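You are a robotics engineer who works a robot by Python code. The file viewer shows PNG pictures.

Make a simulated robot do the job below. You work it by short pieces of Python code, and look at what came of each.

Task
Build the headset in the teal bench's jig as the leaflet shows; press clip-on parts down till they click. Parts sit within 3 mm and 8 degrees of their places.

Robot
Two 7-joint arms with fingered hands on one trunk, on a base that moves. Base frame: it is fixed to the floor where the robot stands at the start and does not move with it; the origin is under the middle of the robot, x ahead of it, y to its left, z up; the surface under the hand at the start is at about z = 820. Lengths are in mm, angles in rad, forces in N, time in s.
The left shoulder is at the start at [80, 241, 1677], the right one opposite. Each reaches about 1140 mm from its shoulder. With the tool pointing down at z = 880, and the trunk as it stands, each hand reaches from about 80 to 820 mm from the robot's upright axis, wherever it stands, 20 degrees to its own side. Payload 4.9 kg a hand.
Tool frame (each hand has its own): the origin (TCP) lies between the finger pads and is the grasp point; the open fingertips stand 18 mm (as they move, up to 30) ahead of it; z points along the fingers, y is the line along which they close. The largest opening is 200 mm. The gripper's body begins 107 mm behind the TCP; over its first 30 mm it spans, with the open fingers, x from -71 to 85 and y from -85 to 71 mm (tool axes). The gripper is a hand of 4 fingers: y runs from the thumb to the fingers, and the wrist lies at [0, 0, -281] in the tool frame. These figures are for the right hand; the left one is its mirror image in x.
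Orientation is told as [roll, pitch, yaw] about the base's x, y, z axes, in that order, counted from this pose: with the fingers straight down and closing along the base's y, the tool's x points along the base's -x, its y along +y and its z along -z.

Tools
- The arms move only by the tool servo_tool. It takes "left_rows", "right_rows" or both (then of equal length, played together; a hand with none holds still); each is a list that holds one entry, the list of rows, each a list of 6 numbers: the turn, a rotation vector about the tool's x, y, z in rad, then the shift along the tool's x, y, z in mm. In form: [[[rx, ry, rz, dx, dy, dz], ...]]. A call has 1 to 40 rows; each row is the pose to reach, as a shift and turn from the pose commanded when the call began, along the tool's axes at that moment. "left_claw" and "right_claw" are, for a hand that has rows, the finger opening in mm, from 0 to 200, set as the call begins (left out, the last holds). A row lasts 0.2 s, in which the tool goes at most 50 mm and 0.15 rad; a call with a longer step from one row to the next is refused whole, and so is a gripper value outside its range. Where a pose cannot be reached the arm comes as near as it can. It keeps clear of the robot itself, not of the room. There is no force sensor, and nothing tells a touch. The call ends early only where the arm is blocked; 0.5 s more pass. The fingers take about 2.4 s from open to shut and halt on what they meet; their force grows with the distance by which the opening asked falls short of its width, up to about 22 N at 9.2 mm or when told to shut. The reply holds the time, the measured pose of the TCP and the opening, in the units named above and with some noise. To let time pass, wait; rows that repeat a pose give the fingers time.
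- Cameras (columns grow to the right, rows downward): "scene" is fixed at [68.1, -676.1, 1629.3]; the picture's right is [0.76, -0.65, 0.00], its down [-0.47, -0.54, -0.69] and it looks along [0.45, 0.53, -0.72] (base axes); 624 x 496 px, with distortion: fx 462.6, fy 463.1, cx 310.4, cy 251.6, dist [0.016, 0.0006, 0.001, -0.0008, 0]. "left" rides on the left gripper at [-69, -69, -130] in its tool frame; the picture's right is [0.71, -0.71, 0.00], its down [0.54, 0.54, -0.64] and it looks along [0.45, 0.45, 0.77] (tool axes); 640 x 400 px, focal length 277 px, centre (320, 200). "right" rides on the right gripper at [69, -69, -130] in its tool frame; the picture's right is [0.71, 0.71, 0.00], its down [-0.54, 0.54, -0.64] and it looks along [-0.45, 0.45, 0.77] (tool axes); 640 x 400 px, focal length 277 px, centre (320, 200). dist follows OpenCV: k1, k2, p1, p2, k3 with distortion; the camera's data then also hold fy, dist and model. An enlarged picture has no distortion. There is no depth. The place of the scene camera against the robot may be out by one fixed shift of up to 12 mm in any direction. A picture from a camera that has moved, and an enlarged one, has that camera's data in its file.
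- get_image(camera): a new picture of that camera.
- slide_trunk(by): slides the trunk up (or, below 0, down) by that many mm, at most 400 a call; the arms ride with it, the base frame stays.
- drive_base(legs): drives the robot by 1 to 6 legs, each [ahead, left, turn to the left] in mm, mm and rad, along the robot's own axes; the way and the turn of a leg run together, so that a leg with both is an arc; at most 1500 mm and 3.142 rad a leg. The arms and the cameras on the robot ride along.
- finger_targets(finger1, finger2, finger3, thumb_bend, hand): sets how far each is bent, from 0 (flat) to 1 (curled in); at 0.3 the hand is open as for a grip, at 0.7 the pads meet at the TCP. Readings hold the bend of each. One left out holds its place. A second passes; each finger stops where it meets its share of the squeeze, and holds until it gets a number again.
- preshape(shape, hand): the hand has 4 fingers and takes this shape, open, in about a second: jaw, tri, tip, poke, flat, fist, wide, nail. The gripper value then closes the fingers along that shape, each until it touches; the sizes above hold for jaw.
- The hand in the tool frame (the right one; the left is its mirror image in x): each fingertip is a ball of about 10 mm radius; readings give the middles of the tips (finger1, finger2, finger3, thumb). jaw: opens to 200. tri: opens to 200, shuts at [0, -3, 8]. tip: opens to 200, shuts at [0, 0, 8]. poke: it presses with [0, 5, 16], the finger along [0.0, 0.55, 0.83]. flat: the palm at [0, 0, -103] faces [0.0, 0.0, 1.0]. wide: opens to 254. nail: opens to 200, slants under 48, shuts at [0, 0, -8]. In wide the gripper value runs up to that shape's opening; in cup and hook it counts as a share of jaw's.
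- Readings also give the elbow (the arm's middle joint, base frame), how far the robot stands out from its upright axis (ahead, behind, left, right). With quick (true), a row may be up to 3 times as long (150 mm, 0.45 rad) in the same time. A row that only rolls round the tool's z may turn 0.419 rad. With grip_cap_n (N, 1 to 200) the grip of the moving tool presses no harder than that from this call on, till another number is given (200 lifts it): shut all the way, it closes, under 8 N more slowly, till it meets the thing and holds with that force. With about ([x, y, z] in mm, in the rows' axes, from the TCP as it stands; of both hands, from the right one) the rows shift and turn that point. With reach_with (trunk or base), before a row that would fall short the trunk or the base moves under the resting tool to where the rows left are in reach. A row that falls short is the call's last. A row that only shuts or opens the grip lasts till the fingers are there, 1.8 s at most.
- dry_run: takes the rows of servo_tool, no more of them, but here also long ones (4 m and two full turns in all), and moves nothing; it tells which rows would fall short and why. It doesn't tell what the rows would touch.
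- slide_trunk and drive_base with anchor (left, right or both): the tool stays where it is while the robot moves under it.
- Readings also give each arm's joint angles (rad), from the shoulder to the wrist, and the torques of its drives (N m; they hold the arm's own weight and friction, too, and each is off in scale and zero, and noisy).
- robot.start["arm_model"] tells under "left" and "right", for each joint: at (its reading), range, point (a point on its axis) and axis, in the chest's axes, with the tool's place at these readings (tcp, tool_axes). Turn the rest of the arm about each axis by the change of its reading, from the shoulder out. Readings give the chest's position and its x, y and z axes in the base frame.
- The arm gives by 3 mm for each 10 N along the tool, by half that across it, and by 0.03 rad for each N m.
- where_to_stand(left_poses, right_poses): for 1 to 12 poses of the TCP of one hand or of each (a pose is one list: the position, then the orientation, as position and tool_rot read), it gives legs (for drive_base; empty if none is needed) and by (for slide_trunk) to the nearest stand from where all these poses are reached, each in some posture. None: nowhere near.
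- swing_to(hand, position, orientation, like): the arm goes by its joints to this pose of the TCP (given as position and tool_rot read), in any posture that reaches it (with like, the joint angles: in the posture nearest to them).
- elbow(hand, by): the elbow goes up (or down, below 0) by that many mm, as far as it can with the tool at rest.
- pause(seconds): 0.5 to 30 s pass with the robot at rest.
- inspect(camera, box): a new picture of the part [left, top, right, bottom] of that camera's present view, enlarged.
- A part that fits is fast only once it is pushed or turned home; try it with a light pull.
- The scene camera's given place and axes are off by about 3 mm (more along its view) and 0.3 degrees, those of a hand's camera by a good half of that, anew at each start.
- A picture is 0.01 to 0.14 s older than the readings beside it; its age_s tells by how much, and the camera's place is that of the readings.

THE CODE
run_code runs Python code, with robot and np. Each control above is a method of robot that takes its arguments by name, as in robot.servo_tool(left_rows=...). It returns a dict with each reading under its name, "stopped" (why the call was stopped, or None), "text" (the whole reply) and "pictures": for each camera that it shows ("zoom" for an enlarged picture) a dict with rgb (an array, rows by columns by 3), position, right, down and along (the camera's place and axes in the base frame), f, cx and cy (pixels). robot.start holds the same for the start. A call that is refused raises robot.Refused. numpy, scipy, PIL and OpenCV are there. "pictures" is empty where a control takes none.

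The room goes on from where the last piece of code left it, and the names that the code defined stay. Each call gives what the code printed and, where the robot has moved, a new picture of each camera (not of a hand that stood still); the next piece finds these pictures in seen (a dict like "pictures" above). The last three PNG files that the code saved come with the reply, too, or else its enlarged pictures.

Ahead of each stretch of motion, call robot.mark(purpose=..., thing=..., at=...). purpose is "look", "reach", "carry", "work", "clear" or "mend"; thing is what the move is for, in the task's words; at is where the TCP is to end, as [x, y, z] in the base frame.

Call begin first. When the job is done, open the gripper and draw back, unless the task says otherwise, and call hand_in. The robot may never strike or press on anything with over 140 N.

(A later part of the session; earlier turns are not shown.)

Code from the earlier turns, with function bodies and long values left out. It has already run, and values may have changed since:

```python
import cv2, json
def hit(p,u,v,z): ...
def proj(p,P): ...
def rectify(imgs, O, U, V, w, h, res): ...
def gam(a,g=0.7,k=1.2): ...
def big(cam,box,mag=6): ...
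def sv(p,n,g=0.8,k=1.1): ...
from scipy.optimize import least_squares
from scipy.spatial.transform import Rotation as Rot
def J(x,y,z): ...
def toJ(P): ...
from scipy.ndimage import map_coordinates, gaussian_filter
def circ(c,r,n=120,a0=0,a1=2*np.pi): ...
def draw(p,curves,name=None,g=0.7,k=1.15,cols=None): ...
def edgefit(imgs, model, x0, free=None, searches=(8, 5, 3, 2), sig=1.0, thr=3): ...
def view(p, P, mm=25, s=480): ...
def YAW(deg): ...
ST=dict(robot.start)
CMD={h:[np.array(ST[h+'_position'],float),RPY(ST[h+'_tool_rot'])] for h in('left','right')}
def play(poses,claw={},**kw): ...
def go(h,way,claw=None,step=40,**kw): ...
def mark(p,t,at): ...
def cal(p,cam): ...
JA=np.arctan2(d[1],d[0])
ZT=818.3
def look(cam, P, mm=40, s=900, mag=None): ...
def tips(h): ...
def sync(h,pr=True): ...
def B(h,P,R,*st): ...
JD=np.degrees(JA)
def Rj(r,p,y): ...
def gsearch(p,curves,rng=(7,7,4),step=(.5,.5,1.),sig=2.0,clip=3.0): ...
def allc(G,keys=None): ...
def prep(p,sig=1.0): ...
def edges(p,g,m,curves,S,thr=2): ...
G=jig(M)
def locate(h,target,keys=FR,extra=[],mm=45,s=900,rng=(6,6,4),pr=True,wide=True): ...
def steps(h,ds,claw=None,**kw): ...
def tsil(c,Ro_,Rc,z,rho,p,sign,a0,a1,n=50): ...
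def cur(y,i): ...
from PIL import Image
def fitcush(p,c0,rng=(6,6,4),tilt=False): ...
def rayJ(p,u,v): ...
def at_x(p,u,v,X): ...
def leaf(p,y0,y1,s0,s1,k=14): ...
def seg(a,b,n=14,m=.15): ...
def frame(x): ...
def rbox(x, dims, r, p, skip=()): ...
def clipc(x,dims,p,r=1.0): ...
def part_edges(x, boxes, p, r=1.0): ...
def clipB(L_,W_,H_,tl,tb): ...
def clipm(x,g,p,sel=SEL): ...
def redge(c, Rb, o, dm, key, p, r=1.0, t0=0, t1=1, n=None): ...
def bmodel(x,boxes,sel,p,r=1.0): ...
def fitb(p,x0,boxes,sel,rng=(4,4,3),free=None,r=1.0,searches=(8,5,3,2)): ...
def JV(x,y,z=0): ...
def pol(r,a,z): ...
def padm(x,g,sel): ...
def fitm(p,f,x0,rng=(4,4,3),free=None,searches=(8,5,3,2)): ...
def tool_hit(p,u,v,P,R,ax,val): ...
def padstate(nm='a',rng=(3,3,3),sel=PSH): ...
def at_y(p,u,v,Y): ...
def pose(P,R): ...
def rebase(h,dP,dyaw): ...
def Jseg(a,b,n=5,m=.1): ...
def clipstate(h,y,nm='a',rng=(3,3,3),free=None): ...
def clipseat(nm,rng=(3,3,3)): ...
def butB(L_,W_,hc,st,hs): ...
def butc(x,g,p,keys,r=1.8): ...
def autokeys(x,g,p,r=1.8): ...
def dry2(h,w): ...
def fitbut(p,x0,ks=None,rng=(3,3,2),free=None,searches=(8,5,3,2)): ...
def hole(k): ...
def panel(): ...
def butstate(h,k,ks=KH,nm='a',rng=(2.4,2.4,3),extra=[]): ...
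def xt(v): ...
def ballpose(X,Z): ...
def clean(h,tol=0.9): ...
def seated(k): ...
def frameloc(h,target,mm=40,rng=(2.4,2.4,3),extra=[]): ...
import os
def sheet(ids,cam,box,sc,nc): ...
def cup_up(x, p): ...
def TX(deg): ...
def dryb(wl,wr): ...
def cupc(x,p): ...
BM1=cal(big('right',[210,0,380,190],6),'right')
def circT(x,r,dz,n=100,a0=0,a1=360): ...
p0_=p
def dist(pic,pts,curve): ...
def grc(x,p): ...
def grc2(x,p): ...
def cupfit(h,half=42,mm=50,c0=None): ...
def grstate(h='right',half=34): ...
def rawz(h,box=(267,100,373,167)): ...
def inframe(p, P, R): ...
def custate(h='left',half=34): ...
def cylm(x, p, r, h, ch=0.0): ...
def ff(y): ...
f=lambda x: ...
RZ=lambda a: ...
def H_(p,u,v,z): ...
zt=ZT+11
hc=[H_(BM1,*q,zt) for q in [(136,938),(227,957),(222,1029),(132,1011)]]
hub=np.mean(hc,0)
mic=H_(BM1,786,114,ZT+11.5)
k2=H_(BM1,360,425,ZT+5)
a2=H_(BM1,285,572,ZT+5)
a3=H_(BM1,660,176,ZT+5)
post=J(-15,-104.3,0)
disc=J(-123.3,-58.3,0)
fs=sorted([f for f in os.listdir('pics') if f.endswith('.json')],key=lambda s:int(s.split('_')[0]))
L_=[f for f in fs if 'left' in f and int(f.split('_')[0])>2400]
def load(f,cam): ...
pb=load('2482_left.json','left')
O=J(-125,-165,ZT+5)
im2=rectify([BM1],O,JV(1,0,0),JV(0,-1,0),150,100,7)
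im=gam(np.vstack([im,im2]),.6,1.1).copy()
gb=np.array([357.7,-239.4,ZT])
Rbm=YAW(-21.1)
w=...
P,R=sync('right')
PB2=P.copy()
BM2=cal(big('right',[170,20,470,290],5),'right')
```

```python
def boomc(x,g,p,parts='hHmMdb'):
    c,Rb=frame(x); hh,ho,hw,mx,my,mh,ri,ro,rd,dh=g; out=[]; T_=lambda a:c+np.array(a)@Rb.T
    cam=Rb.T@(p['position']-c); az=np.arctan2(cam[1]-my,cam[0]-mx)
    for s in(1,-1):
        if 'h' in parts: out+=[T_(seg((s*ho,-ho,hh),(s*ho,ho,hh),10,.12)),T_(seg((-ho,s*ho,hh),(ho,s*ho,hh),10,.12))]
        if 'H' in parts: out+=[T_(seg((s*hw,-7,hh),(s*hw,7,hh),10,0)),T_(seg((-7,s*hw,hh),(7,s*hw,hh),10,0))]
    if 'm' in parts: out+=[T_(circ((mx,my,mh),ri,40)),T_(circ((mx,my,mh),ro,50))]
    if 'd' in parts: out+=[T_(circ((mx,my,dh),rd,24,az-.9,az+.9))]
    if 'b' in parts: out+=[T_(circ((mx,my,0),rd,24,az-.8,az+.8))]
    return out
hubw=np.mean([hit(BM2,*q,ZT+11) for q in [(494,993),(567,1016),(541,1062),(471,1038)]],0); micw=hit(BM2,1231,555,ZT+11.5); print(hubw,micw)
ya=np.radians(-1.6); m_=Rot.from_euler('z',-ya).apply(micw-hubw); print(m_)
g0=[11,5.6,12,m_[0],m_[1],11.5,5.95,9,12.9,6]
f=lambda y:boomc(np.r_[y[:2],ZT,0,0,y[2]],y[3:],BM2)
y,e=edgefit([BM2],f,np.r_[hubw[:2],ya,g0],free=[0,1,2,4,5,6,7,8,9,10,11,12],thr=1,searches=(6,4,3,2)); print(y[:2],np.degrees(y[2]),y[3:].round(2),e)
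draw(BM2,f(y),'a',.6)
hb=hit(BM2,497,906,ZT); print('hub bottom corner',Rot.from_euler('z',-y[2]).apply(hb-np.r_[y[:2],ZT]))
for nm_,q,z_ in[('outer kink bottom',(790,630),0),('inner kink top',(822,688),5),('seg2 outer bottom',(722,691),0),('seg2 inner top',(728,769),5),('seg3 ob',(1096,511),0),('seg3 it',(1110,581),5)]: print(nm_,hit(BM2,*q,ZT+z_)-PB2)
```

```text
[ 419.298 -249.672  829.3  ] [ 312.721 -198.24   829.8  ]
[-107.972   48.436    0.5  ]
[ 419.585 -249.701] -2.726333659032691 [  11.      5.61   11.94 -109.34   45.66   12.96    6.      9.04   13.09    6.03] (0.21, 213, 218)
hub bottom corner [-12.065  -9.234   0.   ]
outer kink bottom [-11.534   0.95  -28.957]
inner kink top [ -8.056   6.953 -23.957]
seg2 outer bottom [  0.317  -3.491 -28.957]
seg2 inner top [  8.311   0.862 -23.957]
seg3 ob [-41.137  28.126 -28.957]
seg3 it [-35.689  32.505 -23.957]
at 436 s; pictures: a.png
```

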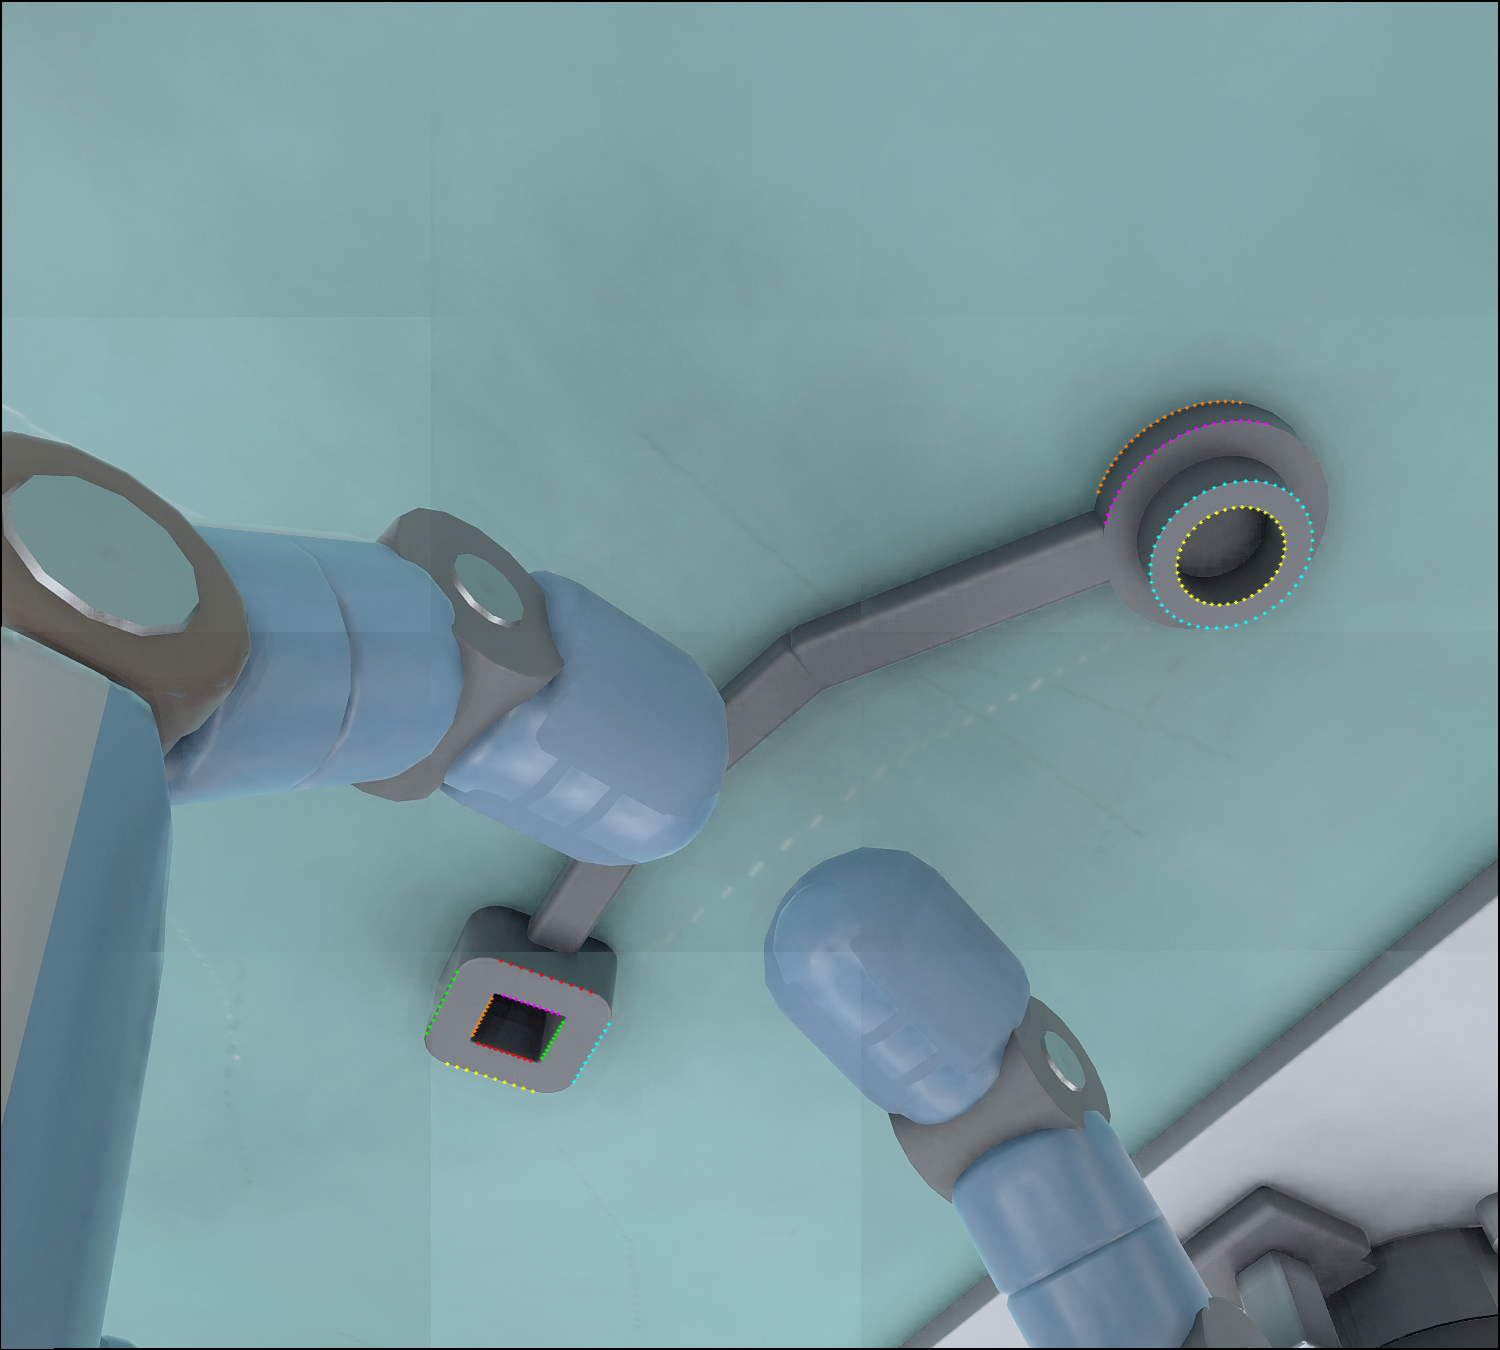

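```python
GBM=y[3:].copy(); xBM=np.r_[y[:2],ZT,0,0,y[2]]
p0=CMD['right'][0]; Rbm=YAW(-20.5); o=np.array([-0.3,0.45,0]); tq0=ST['right_joint torques']
mark('reach','boom',gb+[0,0,3])
play({'right':[(p0+o+[0,0,dz],Rbm) for dz in(-10,-18,-23,-26)]}); clean('right'); tips('right'); print(tq0,ST['right_joint torques'])
P,R=sync('right')
def boomfit(p,x0,free=[0,1,2,5],rng=(3,3,2),parts='hHmd'):
    return fitm(p,lambda x:boomc(x,GBM,p,parts),x0,rng=rng,free=free,searches=(6,4,3,2))
BM3=cal(big('right',[200,40,480,290],5),'right')
x,cs=boomfit(BM3,xBM); print('hub-tcp',x[:3]-P); draw(BM3,cs,'a',.6)
```

```text
right t 436.8 pos [ 357.2 -238.4  823.6] rot [  0.06   0.52 -20.68] err [-0.7  0.9  2.8] [ 0.23  0.46 -0.18] w 15.8 stop None
turn err 0.55 dz 2.8
right w 15.8 [[145.8, 0.0, -12.5], [-0.1, 18.2, -8.2], [-145.7, 0.0, -12.4], [0.5, -18.0, -8.5]] [0.0, 0.72, 0.0, 0.61]
[-3.5, 24.69, 11.36, 8.99, 0.54, 0.03, -0.5] [-2.35, 22.85, 10.91, 9.49, 0.32, 0.11, -0.38]
right now [ 359.47 -238.71  822.  ] [  0.11   0.36 -20.71] off [1.57 0.54 1.2 ] [ 0.23  0.3  -0.21] 0
fit [ 419.53 -249.52  818.62] [ 0.    0.   -2.64] (0.24, 189, 192)
hub-tcp [ 60.059 -10.804  -3.379]
at 437 s; pictures: scene, right, a.png
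```

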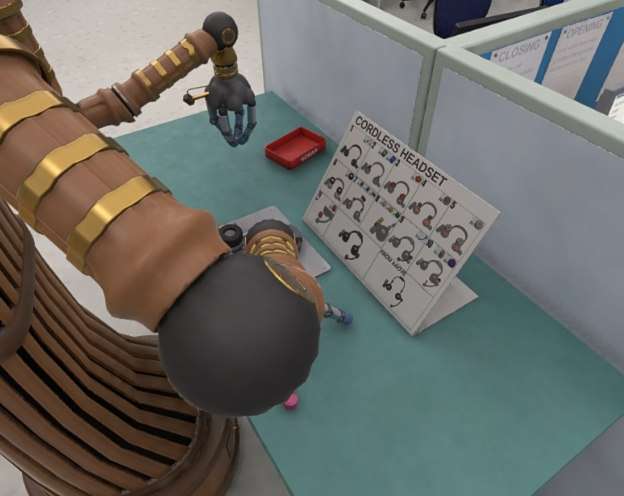

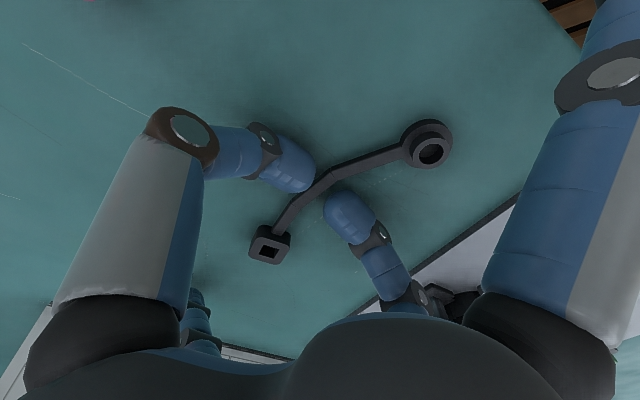

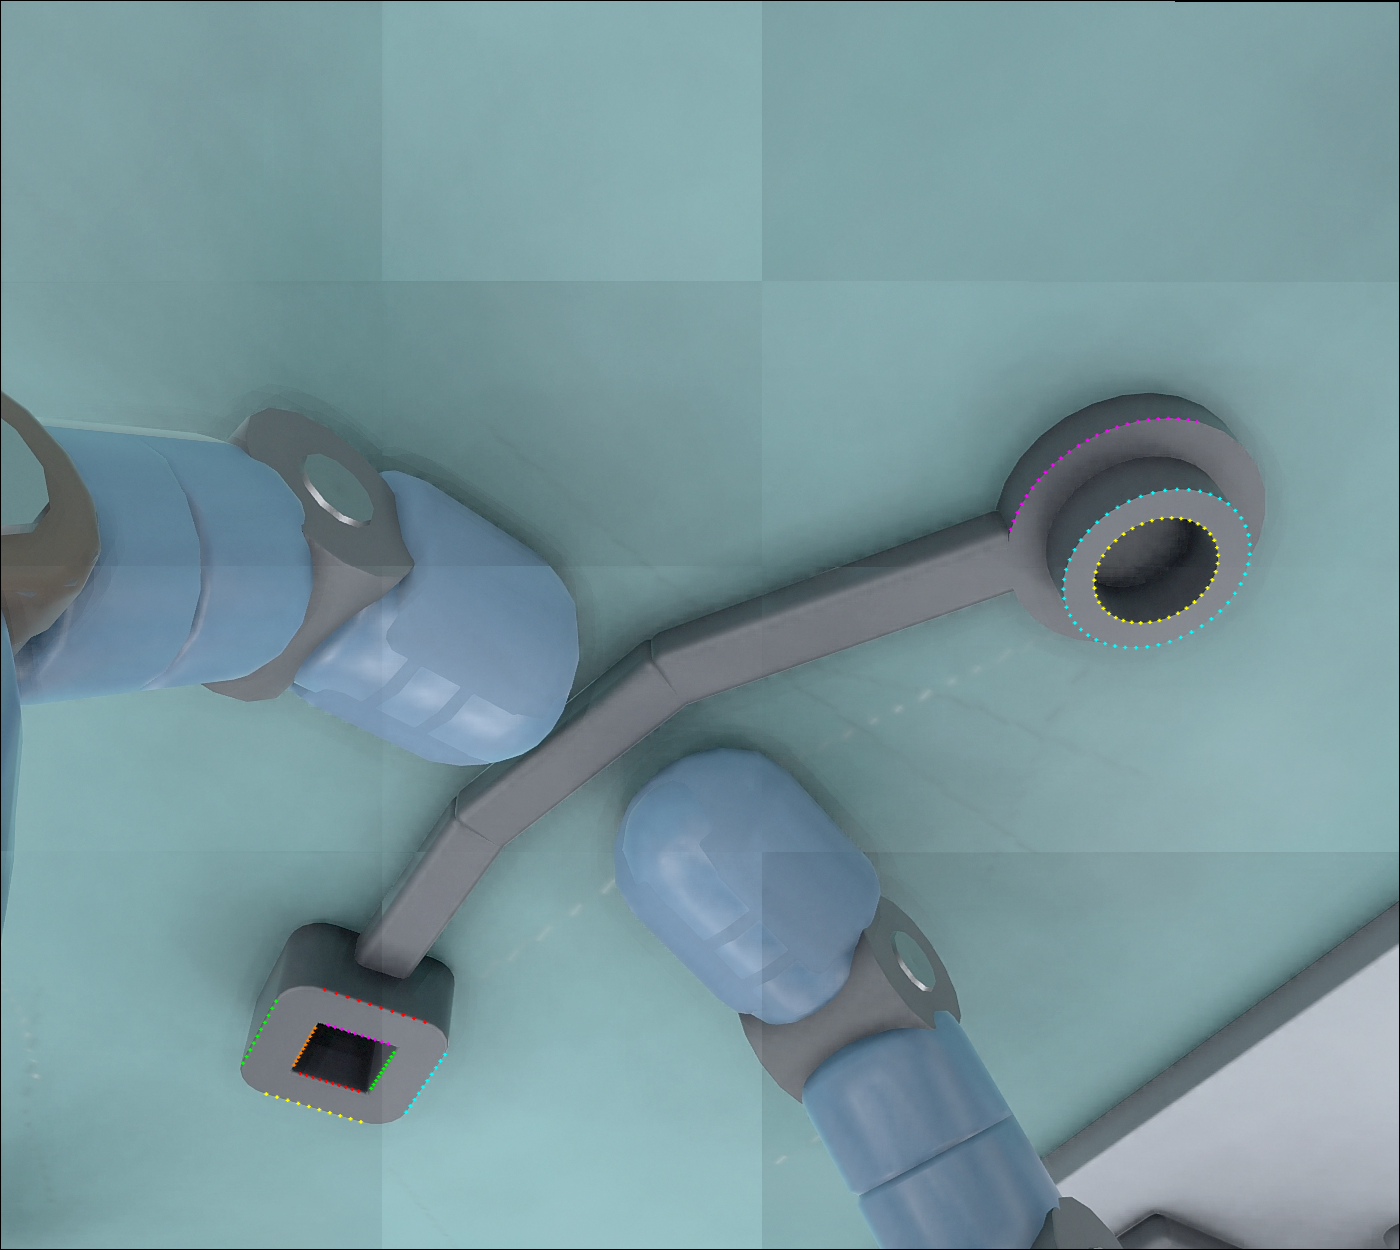

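```python
steps('right',[[0,0,0]],claw=0,grip_cap_n=7); tips('right')
mark('carry','boom',J(-78,-94,858))
steps('right',[[0,0,8],[0,0,16],[0,0,24],[0,0,32]]); tips('right')
P,R=sync('right')
BM4=cal(big('right',[200,40,480,290],5),'right')
x0=x.copy(); x0[:3]=P+[60.06,-10.8,-3.4]
x,cs=boomfit(BM4,x0,free=[0,1,2,3,4,5],rng=(3,3,3)); print('hub-tcp',x[:3]-P); draw(BM4,cs,'a',.6)
```

```text
right t 438.1 pos [ 358.1 -237.4  822.9] rot [ -0.06   0.34 -20.63] err [0.2 1.9 2.1] [ 0.07  0.34 -0.13] w 1.4 stop None
right w 1.4 [[138.3, -0.1, -7.1], [0.3, 10.7, -8.3], [-137.2, -0.3, -6.3], [-0.1, -9.5, -7.3]] [0.1, 0.75, 0.11, 0.64]
right t 439.4 pos [ 358.7 -238.   854.5] rot [  0.06   0.29 -20.8 ] err [0.8 1.3 1.7] [ 0.15  0.25 -0.3 ] w 0.1 stop None
right w 0.1 [[121.7, 0.3, 4.1], [0.1, 10.0, -6.9], [-115.5, 0.4, 6.1], [-0.1, -9.5, -7.3]] [0.22, 0.74, 0.26, 0.65]
right now [ 358.8  -238.62  853.65] [  0.11   0.4  -20.74] off [0.9  0.63 0.85] [ 0.24  0.34 -0.24] 0
fit [ 419.   -249.18  847.89] [-1.43  0.74 -2.59] (0.22, 188, 192)
hub-tcp [ 60.198 -10.56   -5.761]
at 439 s; pictures: scene, right, a.png
```

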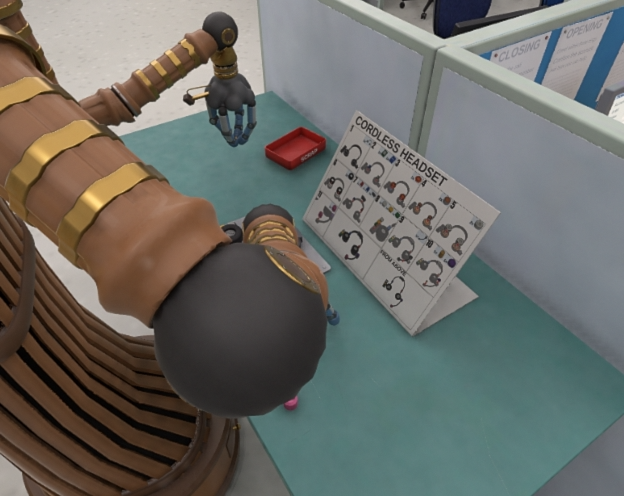

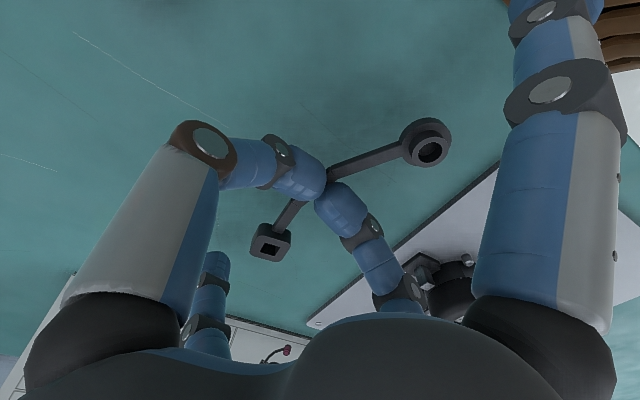

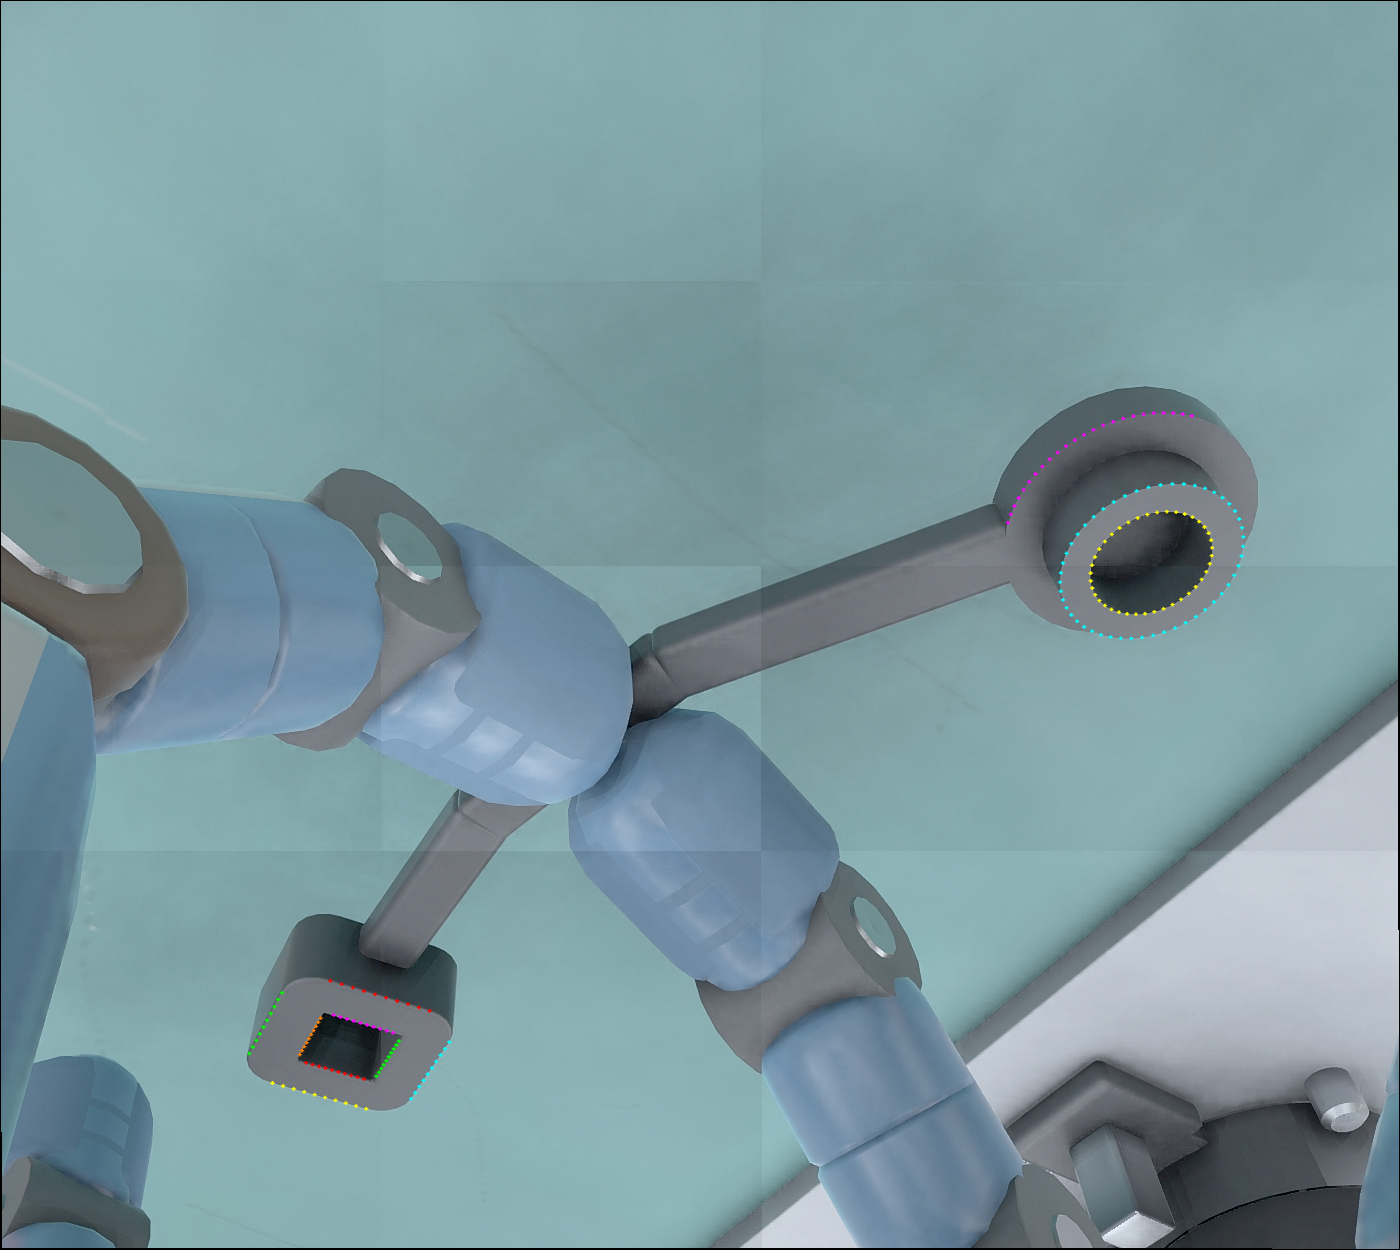

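```python
offBm=R.T@(x[:3]-P); RBm=R.T@frame(x)[1]
Rbp=RZ(JD-np.degrees(x[5]))@CMD['right'][1]
tB=J(-15.5,-109,852.5)-Rbp@offBm; print(toJ(tB))
p0=CMD['right'][0]
go('right',[(p0+JV(-3,18,7),RZ(-1)@CMD['right'][1],20),B('right',tB+JV(3,-22,2),Rbp,32),B('right',tB,Rbp,11)]); tips('right')
def boomstate(nm='a'):
    P,R=sync('right',False)
    C,Pn,Rn,Wd=locate('right',J(-15,-104.3,848),keys=['post','pegR','plate','disc','screw'],mm=42,s=1000,rng=(4,4,3))
    x0=np.r_[Pn+Rn@offBm,Rot.from_matrix(Rn@RBm).as_euler('xyz')]
    x,e=edgefit([C,Wd],lambda x:boomc(x,GBM,C,'hHmd'),x0,thr=1.5,searches=(5,3,2)); print('boom',toJ(x[:3]).round(2),np.degrees(x[3:]).round(2)-[0,0,JD],e,'pred',toJ(x0[:3]).round(2))
    c,Rb=frame(x); print('mic',toJ(c+Rb@[GBM[3],GBM[4],0]).round(2))
    draw(C,boomc(x,GBM,C,'hH')+allc(G,['post','pegR']),nm,.6); return C,Wd,x
C,Wd,x=boomstate(); draw(Wd,boomc(x,GBM,C,'hHmd')+allc(G,['post','pegR','plate','disc','screw']),'b',.6)
```

```text
[ -76.18  -101.407  857.862]
right t 442.0 pos [361.6 -98.3 861.4] rot [ -0.06   0.46 -25.84] err [0.1 0.8 3. ] [0.15 0.44 0.12] w 0.1 stop None
right w 0.1 [[115.9, 0.8, 6.8], [0.1, 10.0, -6.9], [-115.5, 0.4, 6.1], [-0.1, -9.5, -7.3]] [0.26, 0.74, 0.26, 0.65]
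locate [-0.62 -3.54 -0.44] [-0.39 -0.07 -0.18] close 29/32 wide 111/132 true-cmd [-1.12 -1.83  0.25]
boom [ -15.8  -111.19  852.88] [-2.19   0.7    0.255] (0.2, 261, 270) pred [ -15.83 -111.17  853.03]
mic [-125.35  -66.05  852.48]
at 442 s; pictures: scene, right, a.png, b.png
```

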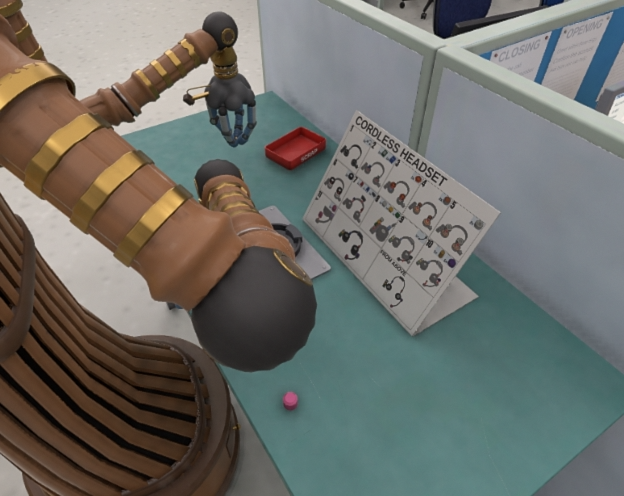

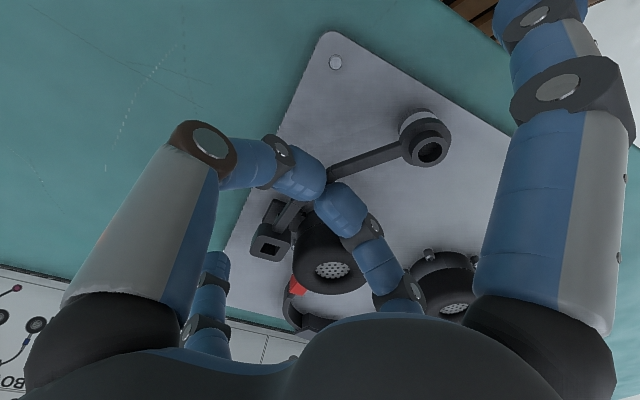

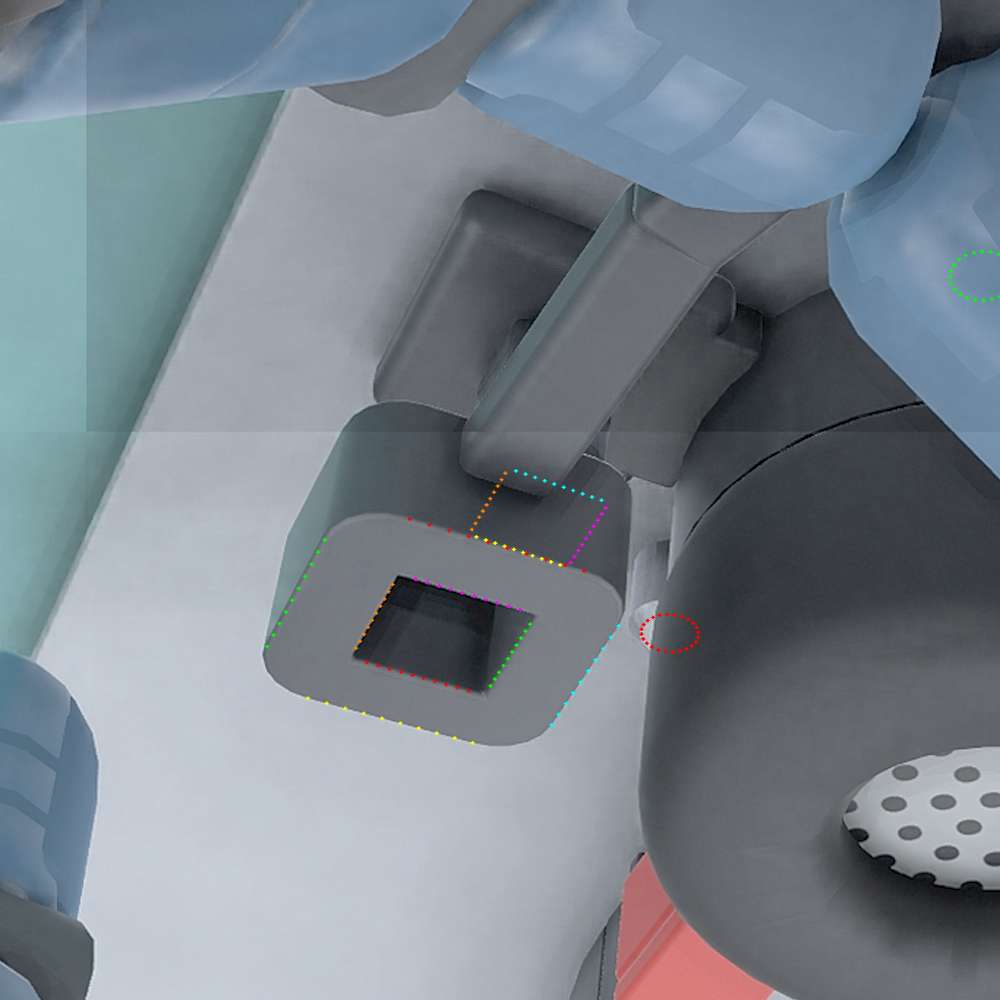

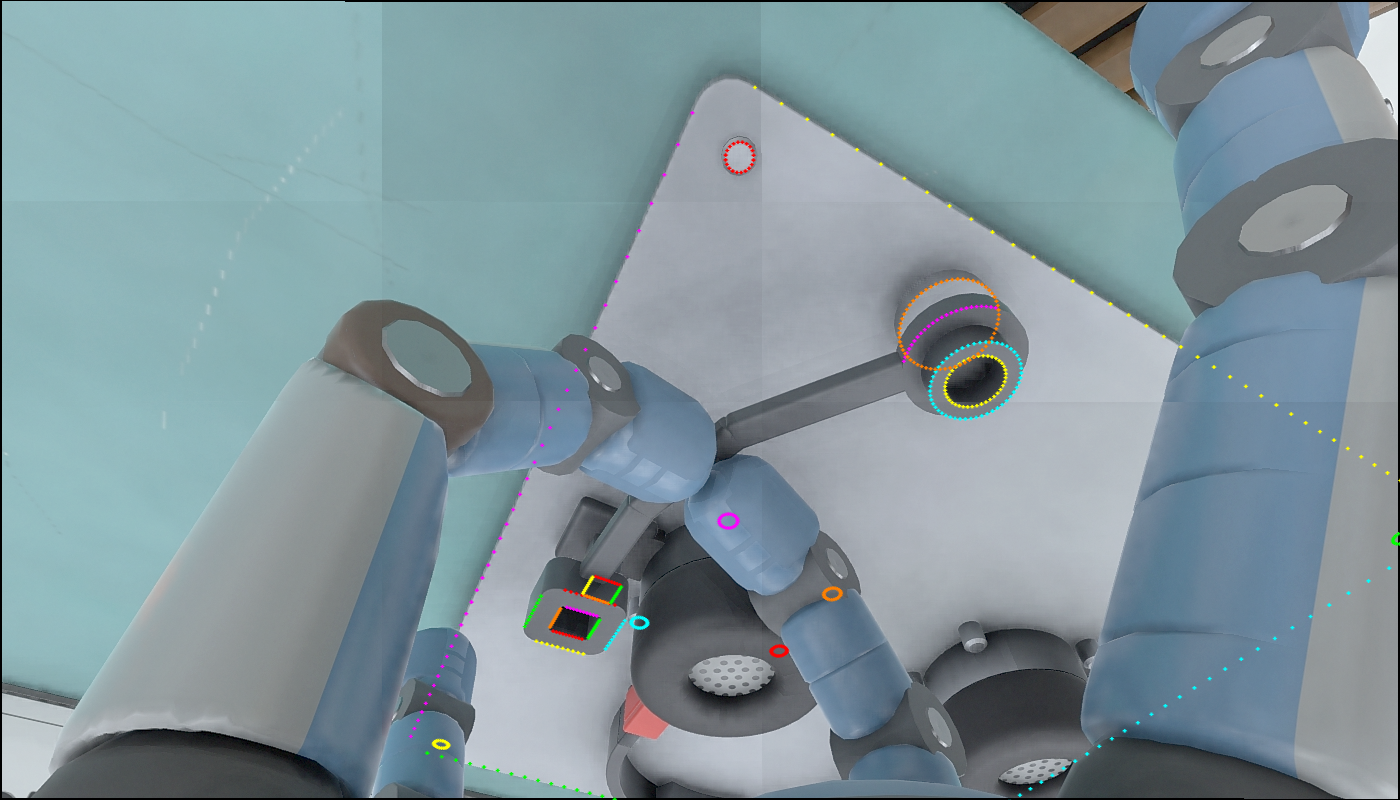

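```python
pic=view(p0_,J(-15,-104.3,835),30,900)
def postc(x,p,keys=None): # x: top centre of post
    return rbox(np.r_[x[:3],0,0,JA],(x[3],x[3],19),0.4,p)[0]
tp_=[hit(p0_,*q,848.06) for q in[(767,449),(812,405),(843,427),(795,467)]]; pc_=np.mean(tp_,0); print(toJ(pc_),[np.linalg.norm(tp_[i]-tp_[i-1]).round(1) for i in range(4)])
x,e=edgefit([pic],lambda x:postc(x,pic),np.r_[pc_,9.6],free=[0,1,3],thr=1); print(toJ(x[:3]),x[3],e); xpo=x
def padc(c,g,p): return rbox(np.r_[c[:2]+JV(0,g[0],0)[:2],824.3+g[3],0,0,JA],(g[1],g[2],g[3]),g[4],p)
cs,nm_=padc(xpo,[0,28,28,5,1.5],pic); print(nm_)
draw(pic,postc(xpo,pic)+cs,'a',.6)
pic2=view(BM4,J(-15,-104.3,835),30,900); sv(pic2,'b',.6)
```

```text
[ -17.615 -101.973  848.06 ] [np.float64(8.5), np.float64(9.1), np.float64(9.6), np.float64(8.9)]
[ -17.503 -101.522  848.06 ] 10.207168277139756 (0.55, 60, 71)
[(0, 1, 1), (0, -1, -1), (1, 1, 1), (1, -1, 1), (2, 1, -1), (2, -1, -1)]
at 442 s; pictures: a.png, b.png
```

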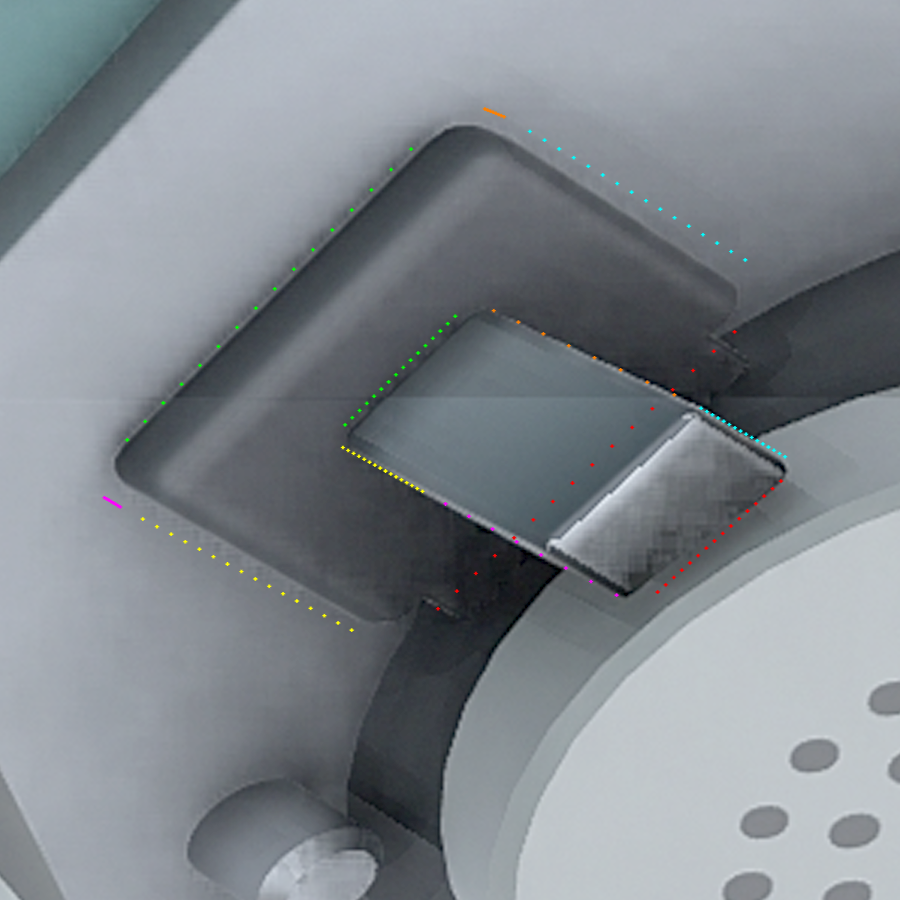

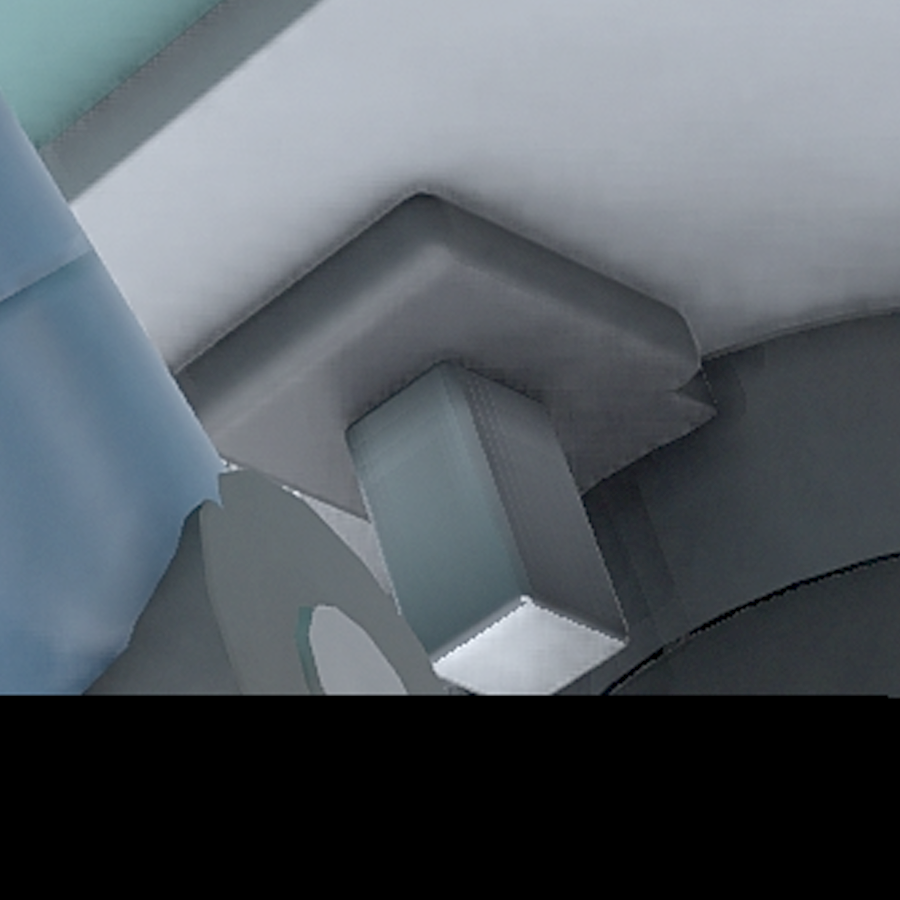

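```python
def pp(c,g,p,kpad,kpost):
    # c: post axis at plate level (frame origin), g: pad x,y,h,r, y offset, post w, post top, post r
    Rb=Rot.from_euler('z',JA).as_matrix(); c=np.array(c,float)
    return [redge(c,Rb,(0,g[4],g[2]),(g[0],g[1],g[2]),k,p,g[3],t0,t1,n) for k,t0,t1,n in kpad]+[redge(c,Rb,(0,0,g[6]),(g[5],g[5],g[6]-g[2]),k,p,g[7],t0,t1,n) for k,t0,t1,n in kpost]
c0=np.r_[xpo[:2],824.3]; g=[26,26,5,1.5,0,10,23.8,.8]
print(rbox(np.r_[c0+[0,0,23.8],0,0,JA],(10,10,19),.8,pic)[1])
hb_=np.r_[np.mean([hit(pic2,527,597,848.06),],0)]; c2=np.r_[(hb_+JV(4.5,4.5,0))[:2],824.3]; print(toJ(c2))
print(rbox(np.r_[c2+[0,0,5],0,0,JA],(26,26,5),1.5,pic2)[1],rbox(np.r_[c2+[0,0,23.8],0,0,JA],(10,10,19),.8,pic2)[1])
```

```text
[(0, 1, 1), (0, -1, -1), (1, 1, -1), (1, -1, 1), (2, 1, 1), (2, -1, -1)]
[ -12.99 -100.8   824.3 ]
[(0, 1, 1), (0, -1, -1), (1, 1, 1), (1, -1, -1), (2, 1, -1), (2, -1, 1)] [(0, 1, 1), (0, -1, -1), (1, 1, 1), (1, -1, -1), (2, 1, -1), (2, -1, 1)]
at 442 s; pictures: none, as the robot has not moved
```

```python
kp1=[((0,-1,-1),.05,.95,20),((1,1,1),.05,.85,16),((1,-1,1),.1,.9,16)]; ko1=[((2,1,1),.35,.9,10),((2,-1,-1),.1,.9,10),((1,-1,1),.1,.9,8),((0,1,1),.1,.9,8),((0,-1,-1),.1,.9,8)]
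kp2=[((0,-1,-1),.05,.85,20),((1,-1,-1),.05,.95,16),((1,1,1),.08,.4,8)]; ko2=[((2,1,-1),.05,.6,10),((2,-1,1),.1,.9,10),((0,-1,-1),.1,.9,8),((1,-1,-1),.1,.9,8)]
c1=np.r_[xpo[:2],824.3]; c2=J(-13.5,-101,824.3); g=np.array(g,float)
for it in range(2):
    d,s=gsearch(pic,pp(c1,g,pic,kp1,ko1),(3,3,0)); c1=c1+d
    d,s=gsearch(pic2,pp(c2,g,pic2,kp2,ko2),(4,4,0)); c2=c2+d
def joint(y): return pp(y[:3],y[6:],pic,kp1,ko1),pp(y[3:6],y[6:],pic2,kp2,ko2)
y=np.r_[c1,c2,g]; pre=[prep(pic,1.5),prep(pic2,1.5)]
for S in(14,9,6,4):
    E=[edges(p_,*pr_,cs,S) for p_,pr_,cs in zip((pic,pic2),pre,joint(y))]
    f=lambda v:np.concatenate([((proj(p_,np.concatenate(cs)[ok])-e[ok])*n[ok]).sum(1) for p_,cs,(ok,e,n) in zip((pic,pic2),joint(v),E)]+[(v[[2,5]]-824.3)*1.5,(v[6:]-g)*np.array([.5,2,3,3,1,1,2,5])])
    r=least_squares(f,y,loss='cauchy',f_scale=S/4); y=r.x
print(toJ(y[:3]),toJ(y[3:6]),y[6:].round(2),np.median(abs(r.fun)),[e[0].sum() for e in E])
PADG=y[6:].copy()
a_,b_=joint(y); Image.fromarray(np.hstack([draw(pic,a_,None,.6),draw(pic2,b_,None,.6)])).save('a.png')
```

```text
[-17.55  -99.707 824.327] [ -22.023 -114.396  834.385] [26.04 26.02  5.85  4.26 -0.21 10.12 25.2   2.18] 0.4024535670124847 [np.int64(71), np.int64(67)]
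at 442 s; pictures: a.png
```

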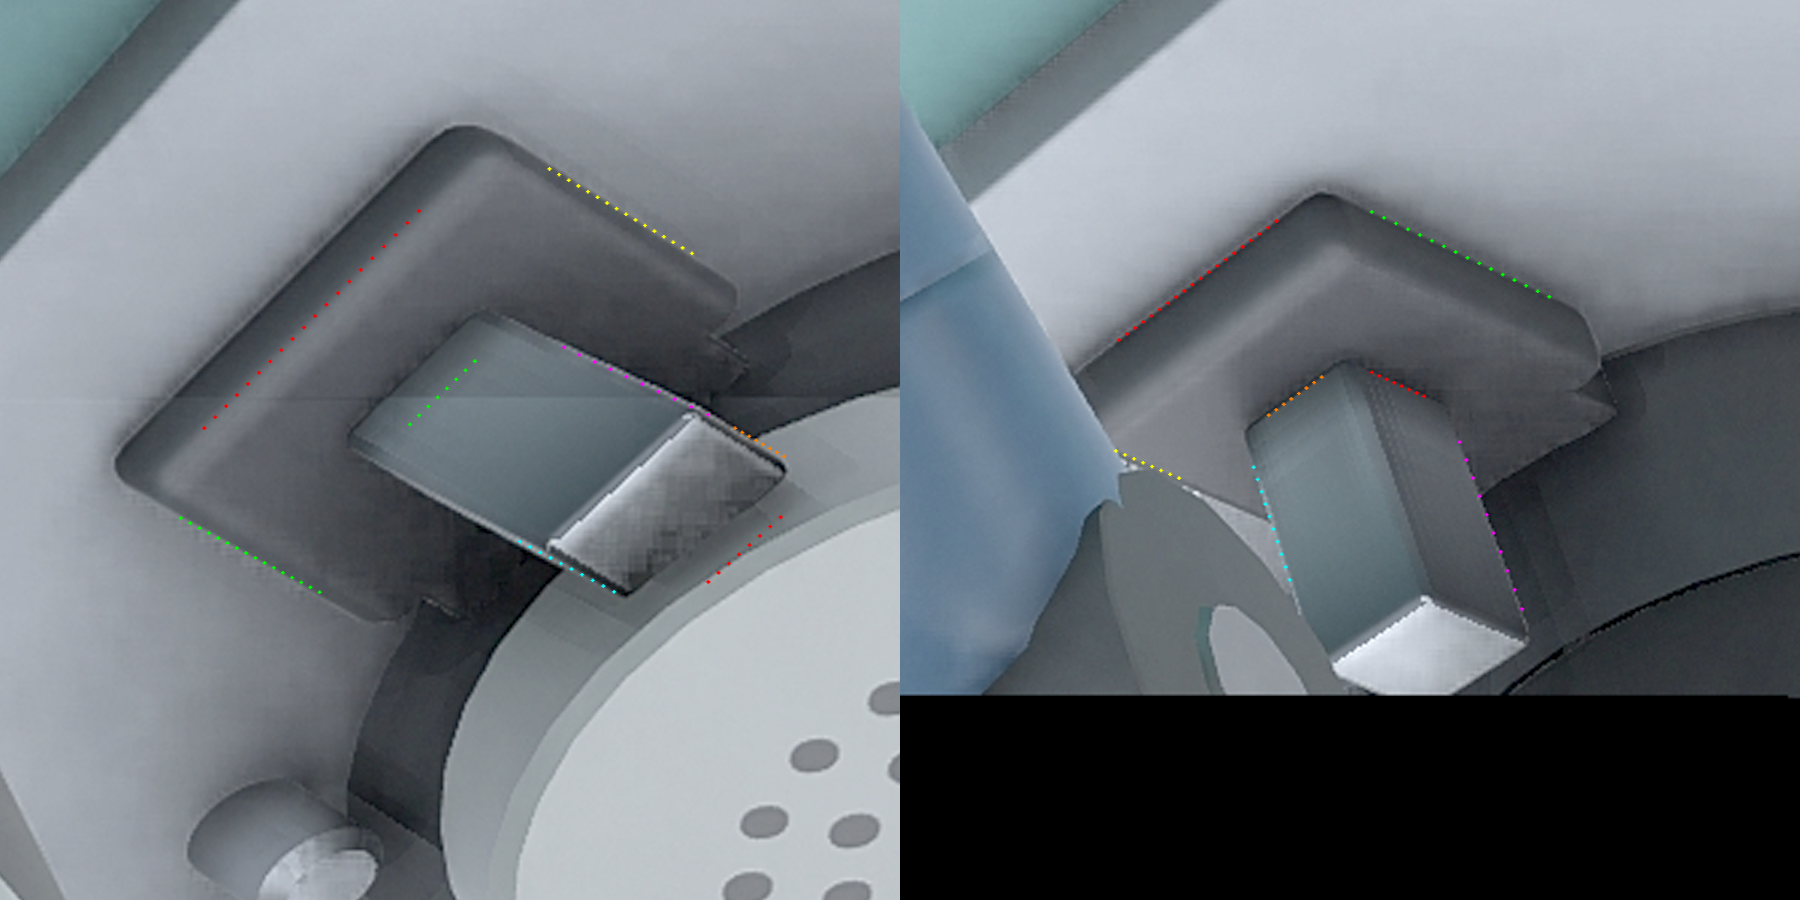

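```python
def snap(p,a,b,S=4,n=8):
    g=gaussian_filter(gam(p['rgb'],.6,1.).astype(float).mean(-1),1.2); a=np.array(a,float); b=np.array(b,float); t=(b-a)/np.linalg.norm(b-a); nn=np.array([-t[1],t[0]]); ss=np.arange(-S-1,S+1.01,.25); out=[]
    for k in np.linspace(0,1,n):
        q=a+(b-a)*k; v=np.mean([map_coordinates(g,((q+t*j)[None]+ss[:,None]*nn-.5)[:,::-1].T,order=1) for j in range(-4,5)],0); d=abs(v[8:]-v[:-8]); out.append(q+nn*ss[4:-4][np.argmax(d)])
    return np.array(out)
def pl_(p,L,pts):
    a,b=proj(p,L[[0,-1]]); t=(b-a)/np.linalg.norm(b-a); return (pts-a)@np.array([-t[1],t[0]])
Rj_=Rot.from_euler('z',JA).as_matrix()
def pedge(c,g,p,kind,k,Rb=Rj_):
    if kind=='pad': return redge(c,Rb,(0,g[4],g[2]),(g[0],g[1],g[2]),k,p,g[3],0,1,12)
    if kind=='post': return redge(c,Rb,(0,0,g[6]),(g[5],g[5],g[6]),k,p,g[7],0,1,12)
    if kind=='base': return redge(c,Rb,(0,0,g[6]),(g[5],g[5],g[6]-g[2]),k,p,0.01,0,1,12)
O1=[('pad',(0,-1,-1),(135,441),(420,146)),('pad',(1,-1,1),(520,148),(720,277)),('pad',(1,1,1),(140,494),(350,607)),('post',(2,-1,-1),(510,319),(690,403)),('post',(1,-1,1),(710,414),(775,456)),('post',(0,1,1),(775,483),(645,586)),('post',(2,1,1),(440,501),(605,589)),('base',(0,-1,-1),(360,422),(460,323))]
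O2=[('pad',(0,-1,-1),(195,361),(400,203)),('pad',(1,-1,-1),(450,202),(665,305)),('pad',(1,1,1),(305,494),(355,515)),('post',(2,1,-1),(352,447),(392,585)),('post',(2,-1,1),(557,428),(622,620)),('base',(0,-1,-1),(357,421),(430,370)),('base',(1,-1,-1),(465,368),(535,400)),('post',(0,1,1),(618,653),(568,686))]
OB=[[(kd,k,snap(p_,a,b)) for kd,k,a,b in O_] for p_,O_ in((pic,O1),(pic2,O2))]
g=np.array([26,26,5,1.5,0,10,23.8,.8])
f=lambda v:np.concatenate([pl_(p_,pedge(c_,v[6:],p_,kd,k),pts)*w for p_,c_,ob,w in((pic,v[:3],OB[0],1),(pic2,v[3:6],OB[1],1)) for kd,k,pts in ob]+[(v[[2,5]]-824.3)*2,(v[6:]-g)*np.array([.3,10,2,3,1,1,1,5])])
r=least_squares(f,np.r_[J(-17.5,-101.5,824.3),J(-14,-104,824.3),g]); y=r.x; print(toJ(y[:3]),toJ(y[3:6]),y[6:].round(2),np.sqrt(np.mean(r.fun**2)))
PADG=y[6:].copy()
Image.fromarray(np.hstack([draw(p_,[pedge(c_,PADG,p_,kd,k) for kd,k,_ in ob],None,.6) for p_,c_,ob in((pic,y[:3],OB[0]),(pic2,y[3:6],OB[1]))])).save('a.png')
Cn=look('right',J(-15,-104.3,835),30,1000); sv(Cn,'b',.55)
```

```text
[ -17.468 -102.841  823.651] [ -15.557 -104.601  825.616] [25.8  26.    7.81  3.72  0.12 10.13 25.7   1.4 ] 2.235304381965149
at 442 s; pictures: a.png, b.png
```

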